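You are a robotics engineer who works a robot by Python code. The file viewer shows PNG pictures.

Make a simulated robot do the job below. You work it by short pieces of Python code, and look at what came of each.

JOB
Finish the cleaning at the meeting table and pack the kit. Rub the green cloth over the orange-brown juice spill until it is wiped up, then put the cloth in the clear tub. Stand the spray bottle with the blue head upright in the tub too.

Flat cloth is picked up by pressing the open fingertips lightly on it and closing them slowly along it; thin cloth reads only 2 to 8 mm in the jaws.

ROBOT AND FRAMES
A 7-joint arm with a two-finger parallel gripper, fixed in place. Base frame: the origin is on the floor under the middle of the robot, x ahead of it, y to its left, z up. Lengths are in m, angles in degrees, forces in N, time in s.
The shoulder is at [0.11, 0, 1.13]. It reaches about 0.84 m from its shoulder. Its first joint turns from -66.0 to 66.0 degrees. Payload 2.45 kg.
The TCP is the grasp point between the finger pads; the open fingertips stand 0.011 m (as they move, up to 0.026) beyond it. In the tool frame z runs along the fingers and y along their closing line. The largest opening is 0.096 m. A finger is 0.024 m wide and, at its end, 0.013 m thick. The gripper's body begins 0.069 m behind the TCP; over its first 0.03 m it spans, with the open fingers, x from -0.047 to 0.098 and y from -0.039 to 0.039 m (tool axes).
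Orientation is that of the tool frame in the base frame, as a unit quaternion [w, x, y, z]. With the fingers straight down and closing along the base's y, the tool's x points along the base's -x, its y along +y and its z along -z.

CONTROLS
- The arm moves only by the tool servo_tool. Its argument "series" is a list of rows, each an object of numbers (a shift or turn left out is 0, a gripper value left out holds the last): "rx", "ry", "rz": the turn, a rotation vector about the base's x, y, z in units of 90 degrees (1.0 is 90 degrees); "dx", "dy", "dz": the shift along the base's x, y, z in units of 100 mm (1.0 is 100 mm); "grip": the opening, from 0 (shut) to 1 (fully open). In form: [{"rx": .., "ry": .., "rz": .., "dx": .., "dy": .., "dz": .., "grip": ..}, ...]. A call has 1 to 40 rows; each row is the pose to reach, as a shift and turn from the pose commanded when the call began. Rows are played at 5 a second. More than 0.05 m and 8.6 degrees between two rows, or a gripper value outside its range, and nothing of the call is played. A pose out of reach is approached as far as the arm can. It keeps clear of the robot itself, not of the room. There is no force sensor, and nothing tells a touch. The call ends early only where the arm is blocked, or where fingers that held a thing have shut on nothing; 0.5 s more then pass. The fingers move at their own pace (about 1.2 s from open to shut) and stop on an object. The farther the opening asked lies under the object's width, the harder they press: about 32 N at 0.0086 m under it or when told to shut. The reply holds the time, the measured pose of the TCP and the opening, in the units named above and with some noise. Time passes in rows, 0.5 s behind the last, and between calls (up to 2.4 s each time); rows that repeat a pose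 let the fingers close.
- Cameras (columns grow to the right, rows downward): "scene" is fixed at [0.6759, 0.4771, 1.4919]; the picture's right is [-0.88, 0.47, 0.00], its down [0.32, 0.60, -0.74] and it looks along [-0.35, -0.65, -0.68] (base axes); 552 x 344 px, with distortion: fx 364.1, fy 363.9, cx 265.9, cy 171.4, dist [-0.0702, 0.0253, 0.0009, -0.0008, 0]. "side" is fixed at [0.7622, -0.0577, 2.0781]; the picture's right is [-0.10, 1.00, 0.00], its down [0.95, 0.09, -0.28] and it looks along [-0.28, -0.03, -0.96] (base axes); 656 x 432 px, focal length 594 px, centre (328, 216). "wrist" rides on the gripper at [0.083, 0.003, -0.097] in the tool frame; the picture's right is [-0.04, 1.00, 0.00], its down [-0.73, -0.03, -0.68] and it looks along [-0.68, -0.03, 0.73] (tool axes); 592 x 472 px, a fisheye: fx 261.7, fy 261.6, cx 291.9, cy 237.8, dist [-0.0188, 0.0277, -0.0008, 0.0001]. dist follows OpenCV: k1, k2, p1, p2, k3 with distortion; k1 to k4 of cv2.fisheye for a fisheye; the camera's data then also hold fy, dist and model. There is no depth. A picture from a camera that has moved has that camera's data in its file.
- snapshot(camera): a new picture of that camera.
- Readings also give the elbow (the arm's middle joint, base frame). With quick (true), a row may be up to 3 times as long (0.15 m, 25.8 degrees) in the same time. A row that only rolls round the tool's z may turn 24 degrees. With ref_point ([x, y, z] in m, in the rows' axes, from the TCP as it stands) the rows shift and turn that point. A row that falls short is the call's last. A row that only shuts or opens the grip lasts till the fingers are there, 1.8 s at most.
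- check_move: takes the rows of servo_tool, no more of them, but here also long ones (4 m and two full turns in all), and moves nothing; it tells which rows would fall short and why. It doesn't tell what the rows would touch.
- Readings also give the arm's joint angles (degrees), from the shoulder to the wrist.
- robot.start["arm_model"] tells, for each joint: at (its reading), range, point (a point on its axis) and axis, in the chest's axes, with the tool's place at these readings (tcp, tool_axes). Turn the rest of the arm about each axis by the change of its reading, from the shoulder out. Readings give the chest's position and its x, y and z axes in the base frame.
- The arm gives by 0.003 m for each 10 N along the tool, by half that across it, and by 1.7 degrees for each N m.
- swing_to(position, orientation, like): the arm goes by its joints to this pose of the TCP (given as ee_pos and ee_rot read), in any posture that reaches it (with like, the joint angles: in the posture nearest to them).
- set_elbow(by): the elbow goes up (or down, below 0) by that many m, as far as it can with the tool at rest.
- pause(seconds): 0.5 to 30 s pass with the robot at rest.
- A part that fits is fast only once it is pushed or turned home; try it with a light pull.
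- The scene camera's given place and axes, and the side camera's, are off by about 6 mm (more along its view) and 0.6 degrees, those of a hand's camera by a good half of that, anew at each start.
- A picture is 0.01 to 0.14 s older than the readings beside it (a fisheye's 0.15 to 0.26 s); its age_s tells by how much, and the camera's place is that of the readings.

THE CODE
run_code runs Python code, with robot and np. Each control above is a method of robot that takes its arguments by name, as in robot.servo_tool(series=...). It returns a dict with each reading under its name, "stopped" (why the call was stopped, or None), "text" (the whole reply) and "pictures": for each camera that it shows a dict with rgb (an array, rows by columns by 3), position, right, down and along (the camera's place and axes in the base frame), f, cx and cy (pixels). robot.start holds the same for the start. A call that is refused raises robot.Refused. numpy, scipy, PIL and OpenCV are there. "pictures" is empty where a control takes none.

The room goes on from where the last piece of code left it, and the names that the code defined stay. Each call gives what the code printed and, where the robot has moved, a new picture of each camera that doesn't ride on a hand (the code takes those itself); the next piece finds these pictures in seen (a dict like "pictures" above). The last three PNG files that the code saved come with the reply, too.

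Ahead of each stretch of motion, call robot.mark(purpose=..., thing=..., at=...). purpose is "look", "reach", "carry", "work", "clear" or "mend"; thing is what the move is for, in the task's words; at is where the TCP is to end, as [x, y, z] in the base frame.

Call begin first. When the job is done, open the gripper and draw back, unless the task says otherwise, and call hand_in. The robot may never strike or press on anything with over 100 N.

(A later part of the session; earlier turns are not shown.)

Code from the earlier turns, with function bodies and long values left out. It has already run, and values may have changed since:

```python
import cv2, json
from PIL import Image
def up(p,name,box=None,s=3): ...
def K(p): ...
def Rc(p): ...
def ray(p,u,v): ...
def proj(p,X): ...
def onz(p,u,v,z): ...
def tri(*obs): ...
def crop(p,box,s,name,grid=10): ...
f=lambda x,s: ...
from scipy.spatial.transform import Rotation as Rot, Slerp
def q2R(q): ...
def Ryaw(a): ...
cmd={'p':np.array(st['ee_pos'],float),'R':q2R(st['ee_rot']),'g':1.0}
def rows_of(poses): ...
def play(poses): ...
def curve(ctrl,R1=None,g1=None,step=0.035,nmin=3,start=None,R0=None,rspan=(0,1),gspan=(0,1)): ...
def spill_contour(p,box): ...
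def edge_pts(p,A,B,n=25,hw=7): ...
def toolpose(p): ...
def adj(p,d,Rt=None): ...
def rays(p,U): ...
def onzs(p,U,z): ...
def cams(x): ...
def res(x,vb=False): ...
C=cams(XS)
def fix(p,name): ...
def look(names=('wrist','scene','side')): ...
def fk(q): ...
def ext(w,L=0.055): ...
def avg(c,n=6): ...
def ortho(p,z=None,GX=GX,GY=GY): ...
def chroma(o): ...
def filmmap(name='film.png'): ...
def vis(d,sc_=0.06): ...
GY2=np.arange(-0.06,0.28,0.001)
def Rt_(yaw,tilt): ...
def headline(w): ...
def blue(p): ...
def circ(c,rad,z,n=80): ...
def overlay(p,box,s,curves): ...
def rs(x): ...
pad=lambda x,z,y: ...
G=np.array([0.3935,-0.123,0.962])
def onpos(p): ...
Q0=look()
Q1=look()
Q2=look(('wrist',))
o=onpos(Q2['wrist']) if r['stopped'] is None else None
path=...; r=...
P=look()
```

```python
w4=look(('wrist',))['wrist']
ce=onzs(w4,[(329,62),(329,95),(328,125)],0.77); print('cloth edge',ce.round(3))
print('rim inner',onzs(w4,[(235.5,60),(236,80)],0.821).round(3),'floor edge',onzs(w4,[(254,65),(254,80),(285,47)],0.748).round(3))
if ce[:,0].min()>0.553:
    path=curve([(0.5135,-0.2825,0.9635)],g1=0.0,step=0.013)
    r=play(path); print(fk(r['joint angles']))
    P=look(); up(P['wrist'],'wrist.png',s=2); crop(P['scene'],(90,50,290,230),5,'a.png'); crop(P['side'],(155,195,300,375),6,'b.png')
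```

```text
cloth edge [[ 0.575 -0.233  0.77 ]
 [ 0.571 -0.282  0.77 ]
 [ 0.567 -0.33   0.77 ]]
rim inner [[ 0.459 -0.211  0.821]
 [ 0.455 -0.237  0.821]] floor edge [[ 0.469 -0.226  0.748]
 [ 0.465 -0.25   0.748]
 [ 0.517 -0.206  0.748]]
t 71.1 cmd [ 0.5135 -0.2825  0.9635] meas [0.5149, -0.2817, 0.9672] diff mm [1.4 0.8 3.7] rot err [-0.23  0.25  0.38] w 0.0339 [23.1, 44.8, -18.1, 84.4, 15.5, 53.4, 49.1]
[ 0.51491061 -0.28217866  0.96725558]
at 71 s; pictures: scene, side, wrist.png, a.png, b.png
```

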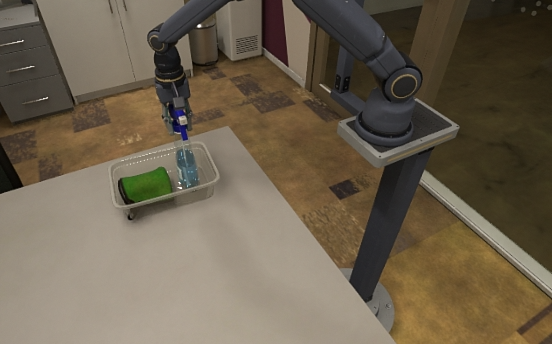

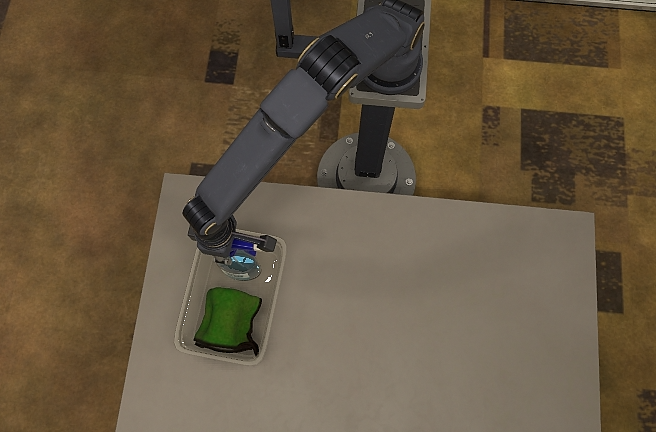

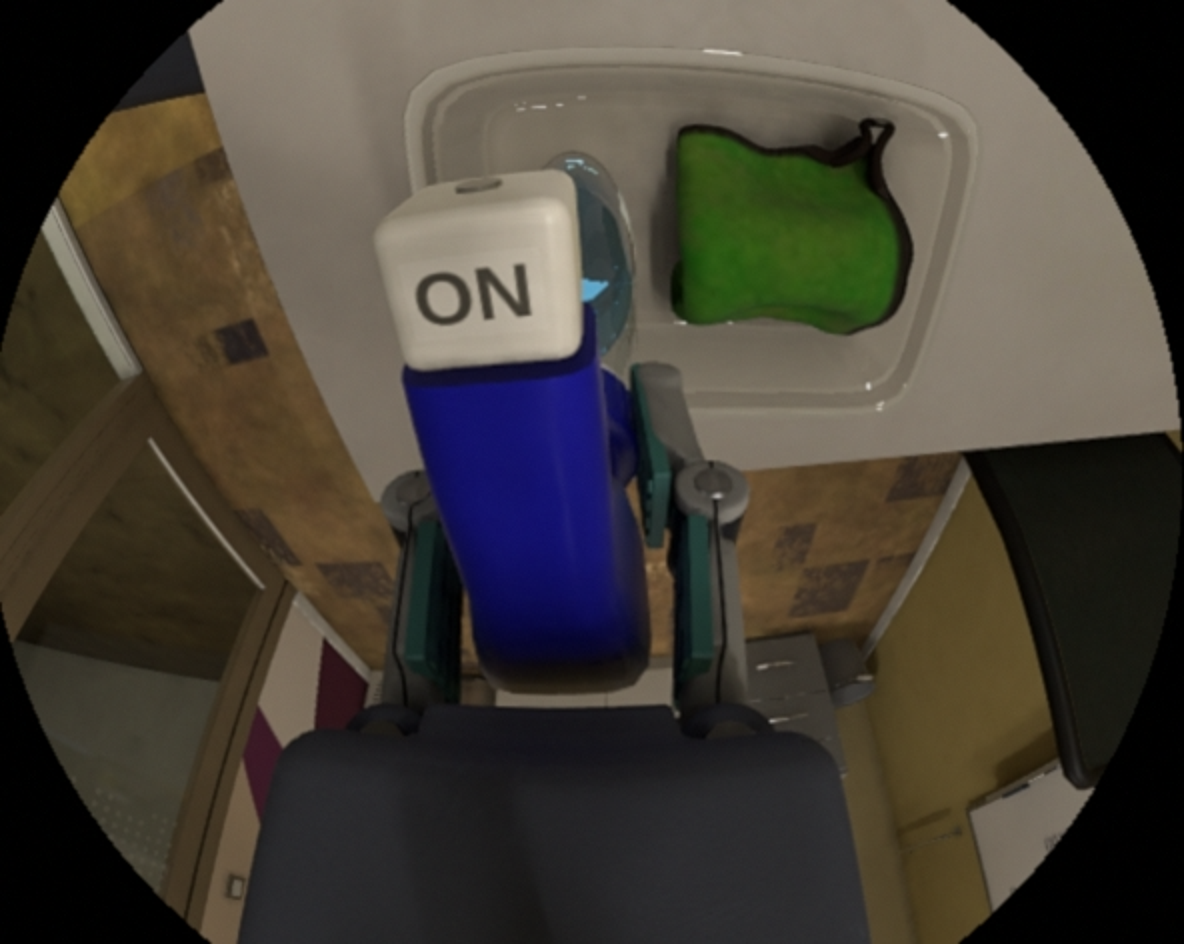

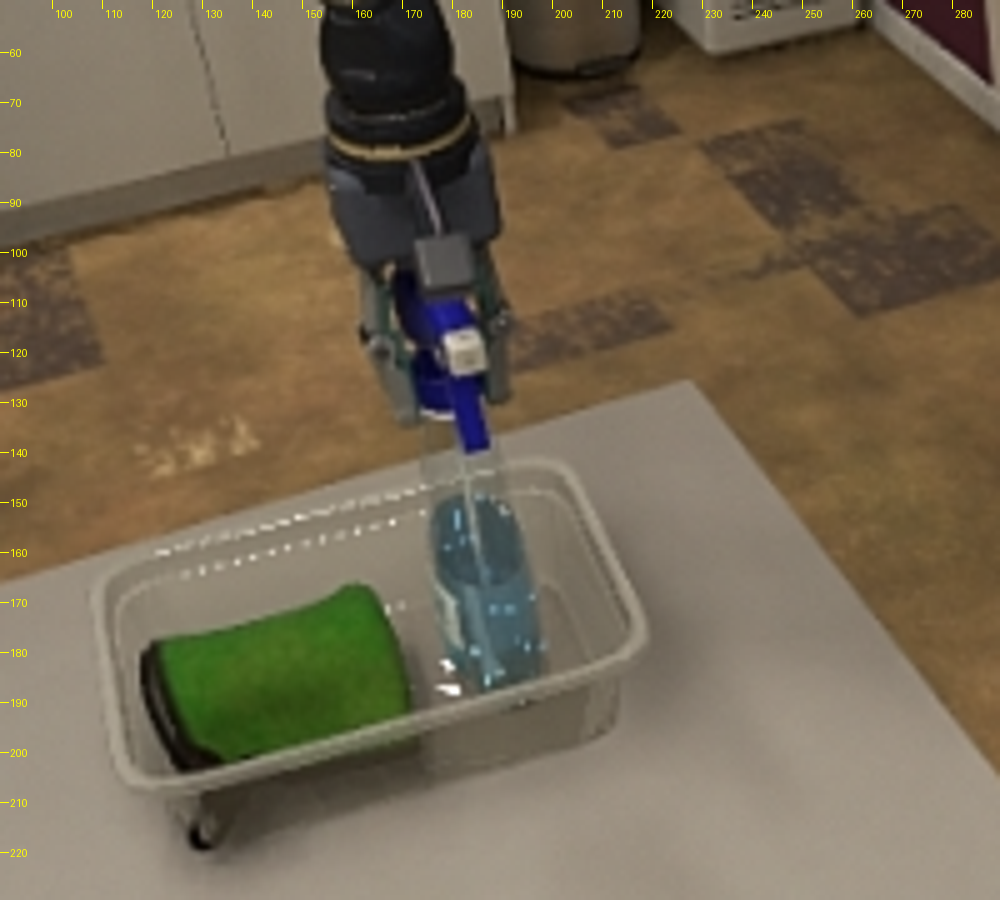

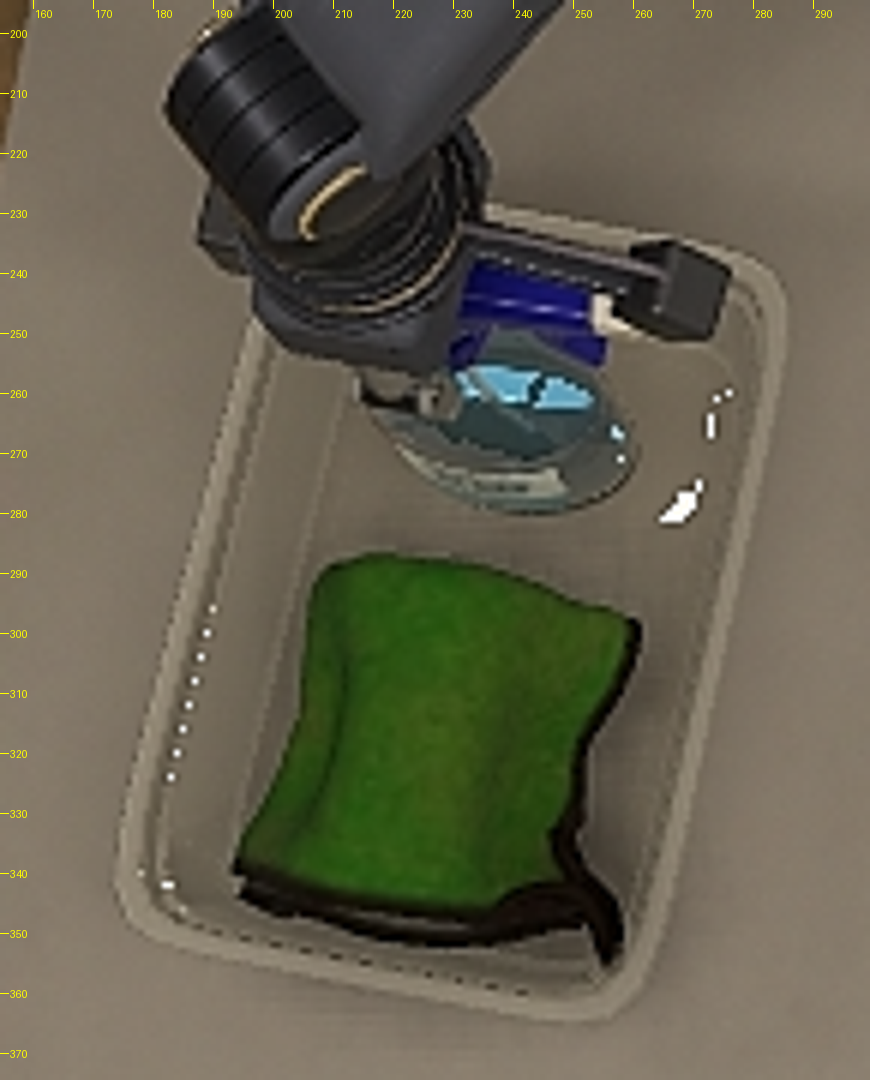

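```python
robot.mark(purpose='clear',thing='spray bottle with the blue head',at=[0.46,-0.285,1.15])
r=play([(cmd['p'],cmd['R'],0.8)])
if r['gripper_width']>0.065:
    if r['stopped'] is not None: cmd['p']=np.array(r['ee_pos']); cmd['R']=q2R(r['ee_rot'])
    path=curve([(0.5135,-0.2825,1.06),(0.5135,-0.2825,1.125),(0.46,-0.285,1.15)],g1=1.0,step=0.03,gspan=(0,0.3))
    ck=robot.check_move(series=rows_of(path))['text']; print(ck)
    if 'every row' in ck: r=play(path)
P=look(); up(P['wrist'],'wrist.png',s=2); crop(P['scene'],(90,20,290,230),5,'a.png'); crop(P['side'],(155,195,300,375),6,'b.png')
```

```text
t 72.2 cmd [ 0.5135 -0.2825  0.9635] meas [0.5145, -0.2821, 0.9641] diff mm [1.  0.4 0.6] rot err [0.01 0.16 0.22] w 0.0773 [23.2, 44.9, -17.9, 84.7, 15.7, 52.9, 49.0]
every row is in reach
t 74.7 cmd [ 0.46  -0.285  1.15 ] meas [0.459, -0.2859, 1.1494] diff mm [-1.  -0.9 -0.6] rot err [0.   0.   0.22] w 0.0959 [23.6, 25.3, -22.7, 80.4, 9.7, 76.2, 48.0]
at 75 s; pictures: scene, side, wrist.png, a.png, b.png
```

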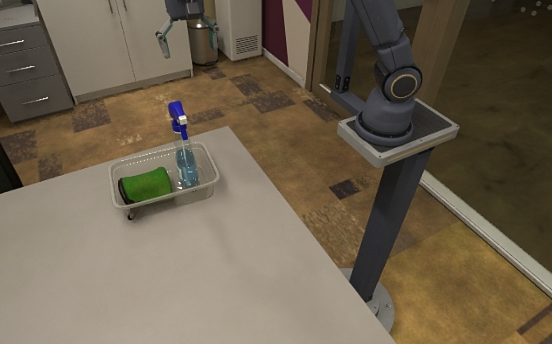

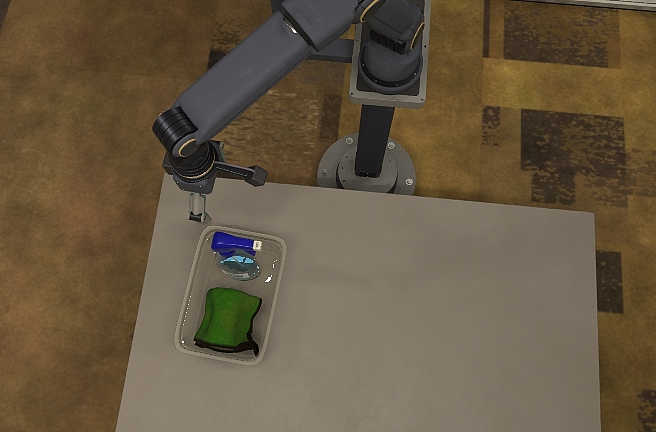

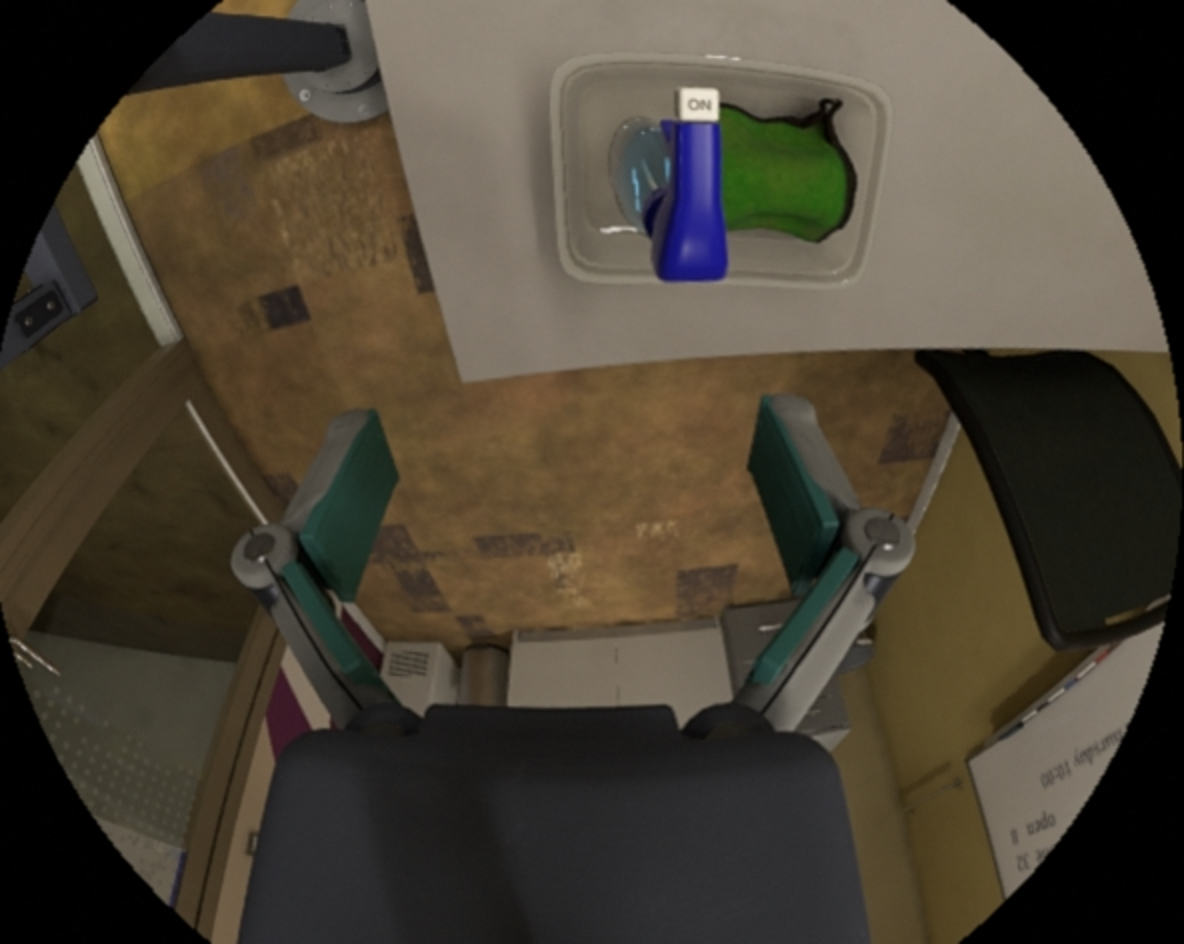

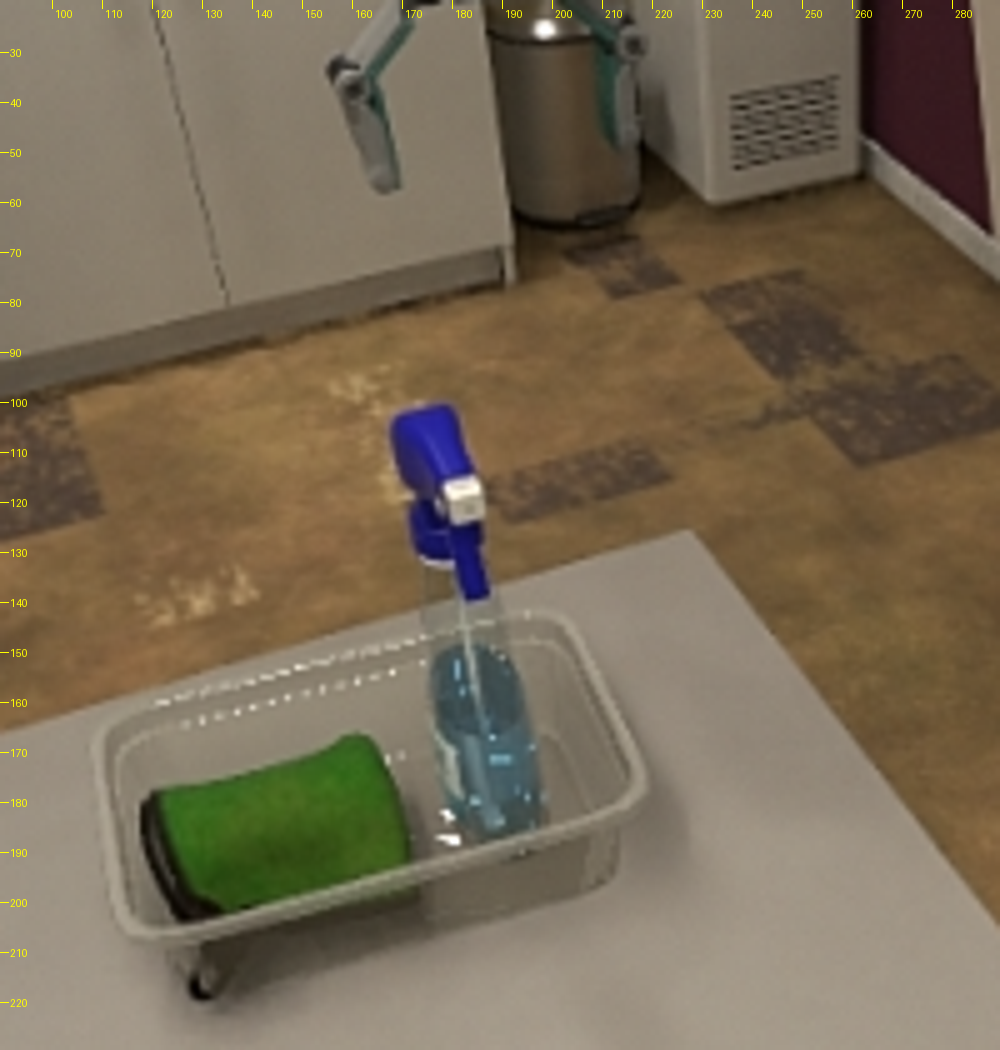

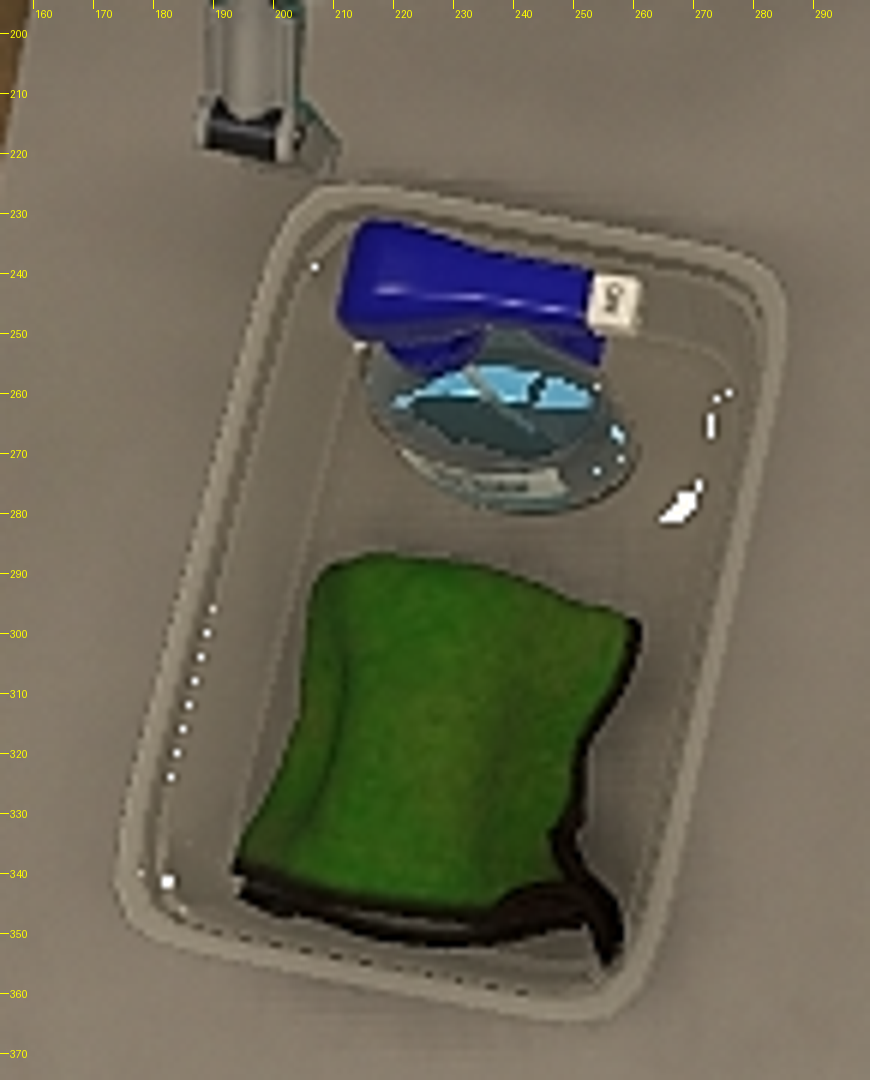

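```python
A2={c:avg(c,8) for c in ('scene','side')}; P=look()
rowsI=[]
for c,ref in (('scene',C['sc']),('side',C['sd'])):
    a=chroma(ortho(A2[c],GY=GY2)); b=chroma(ortho(ref,GY=GY2)); a-=np.median(a[40:80,120:300]); b-=np.median(b[40:80,120:300])
    l=np.log(cv2.GaussianBlur(ortho(A2[c],GY=GY2).mean(2),(0,0),1)+1); l-=np.median(l[40:200,120:300])
    rowsI.append(np.hstack([vis(a),vis(b),vis(l,0.12)]))
Image.fromarray(np.vstack(rowsI)).save('film.png')
print('ON',tri((P['wrist'],349.5,52),(P['side'],257,244),(P['scene'],182,116.5)))
print('liquid middle',tri((P['side'],237,260),(P['scene'],185,158)))
```

```text
ON (array([ 0.5182, -0.2151,  1.023 ]), [0.0001, 0.001, 0.0009])
liquid middle (array([ 0.5155, -0.2786,  0.8498]), [0.0003, 0.0003])
at 75 s; pictures: film.png
```

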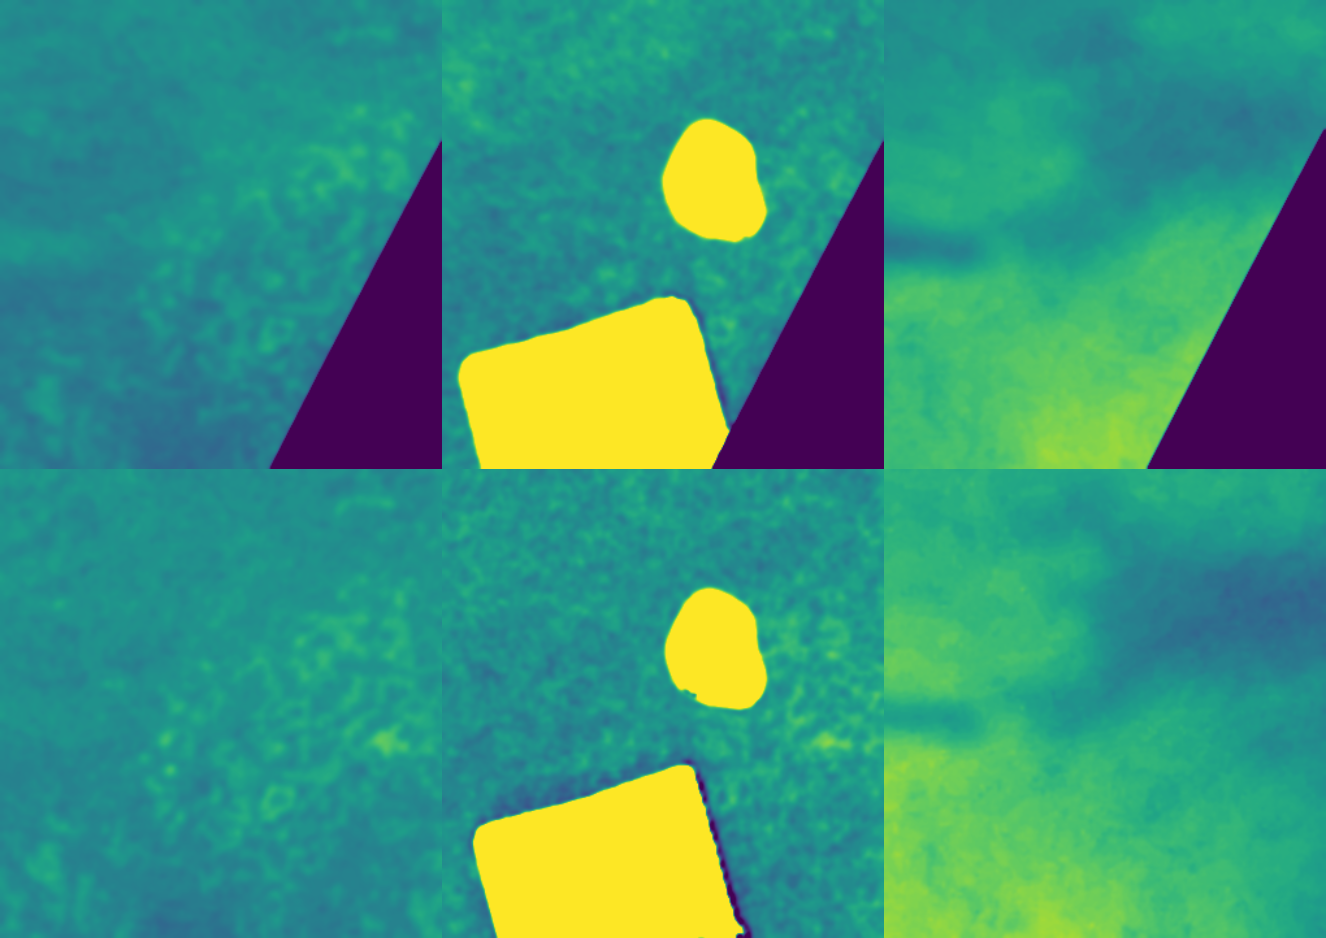

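Request:
hand_in()

```text
Handed in.
```

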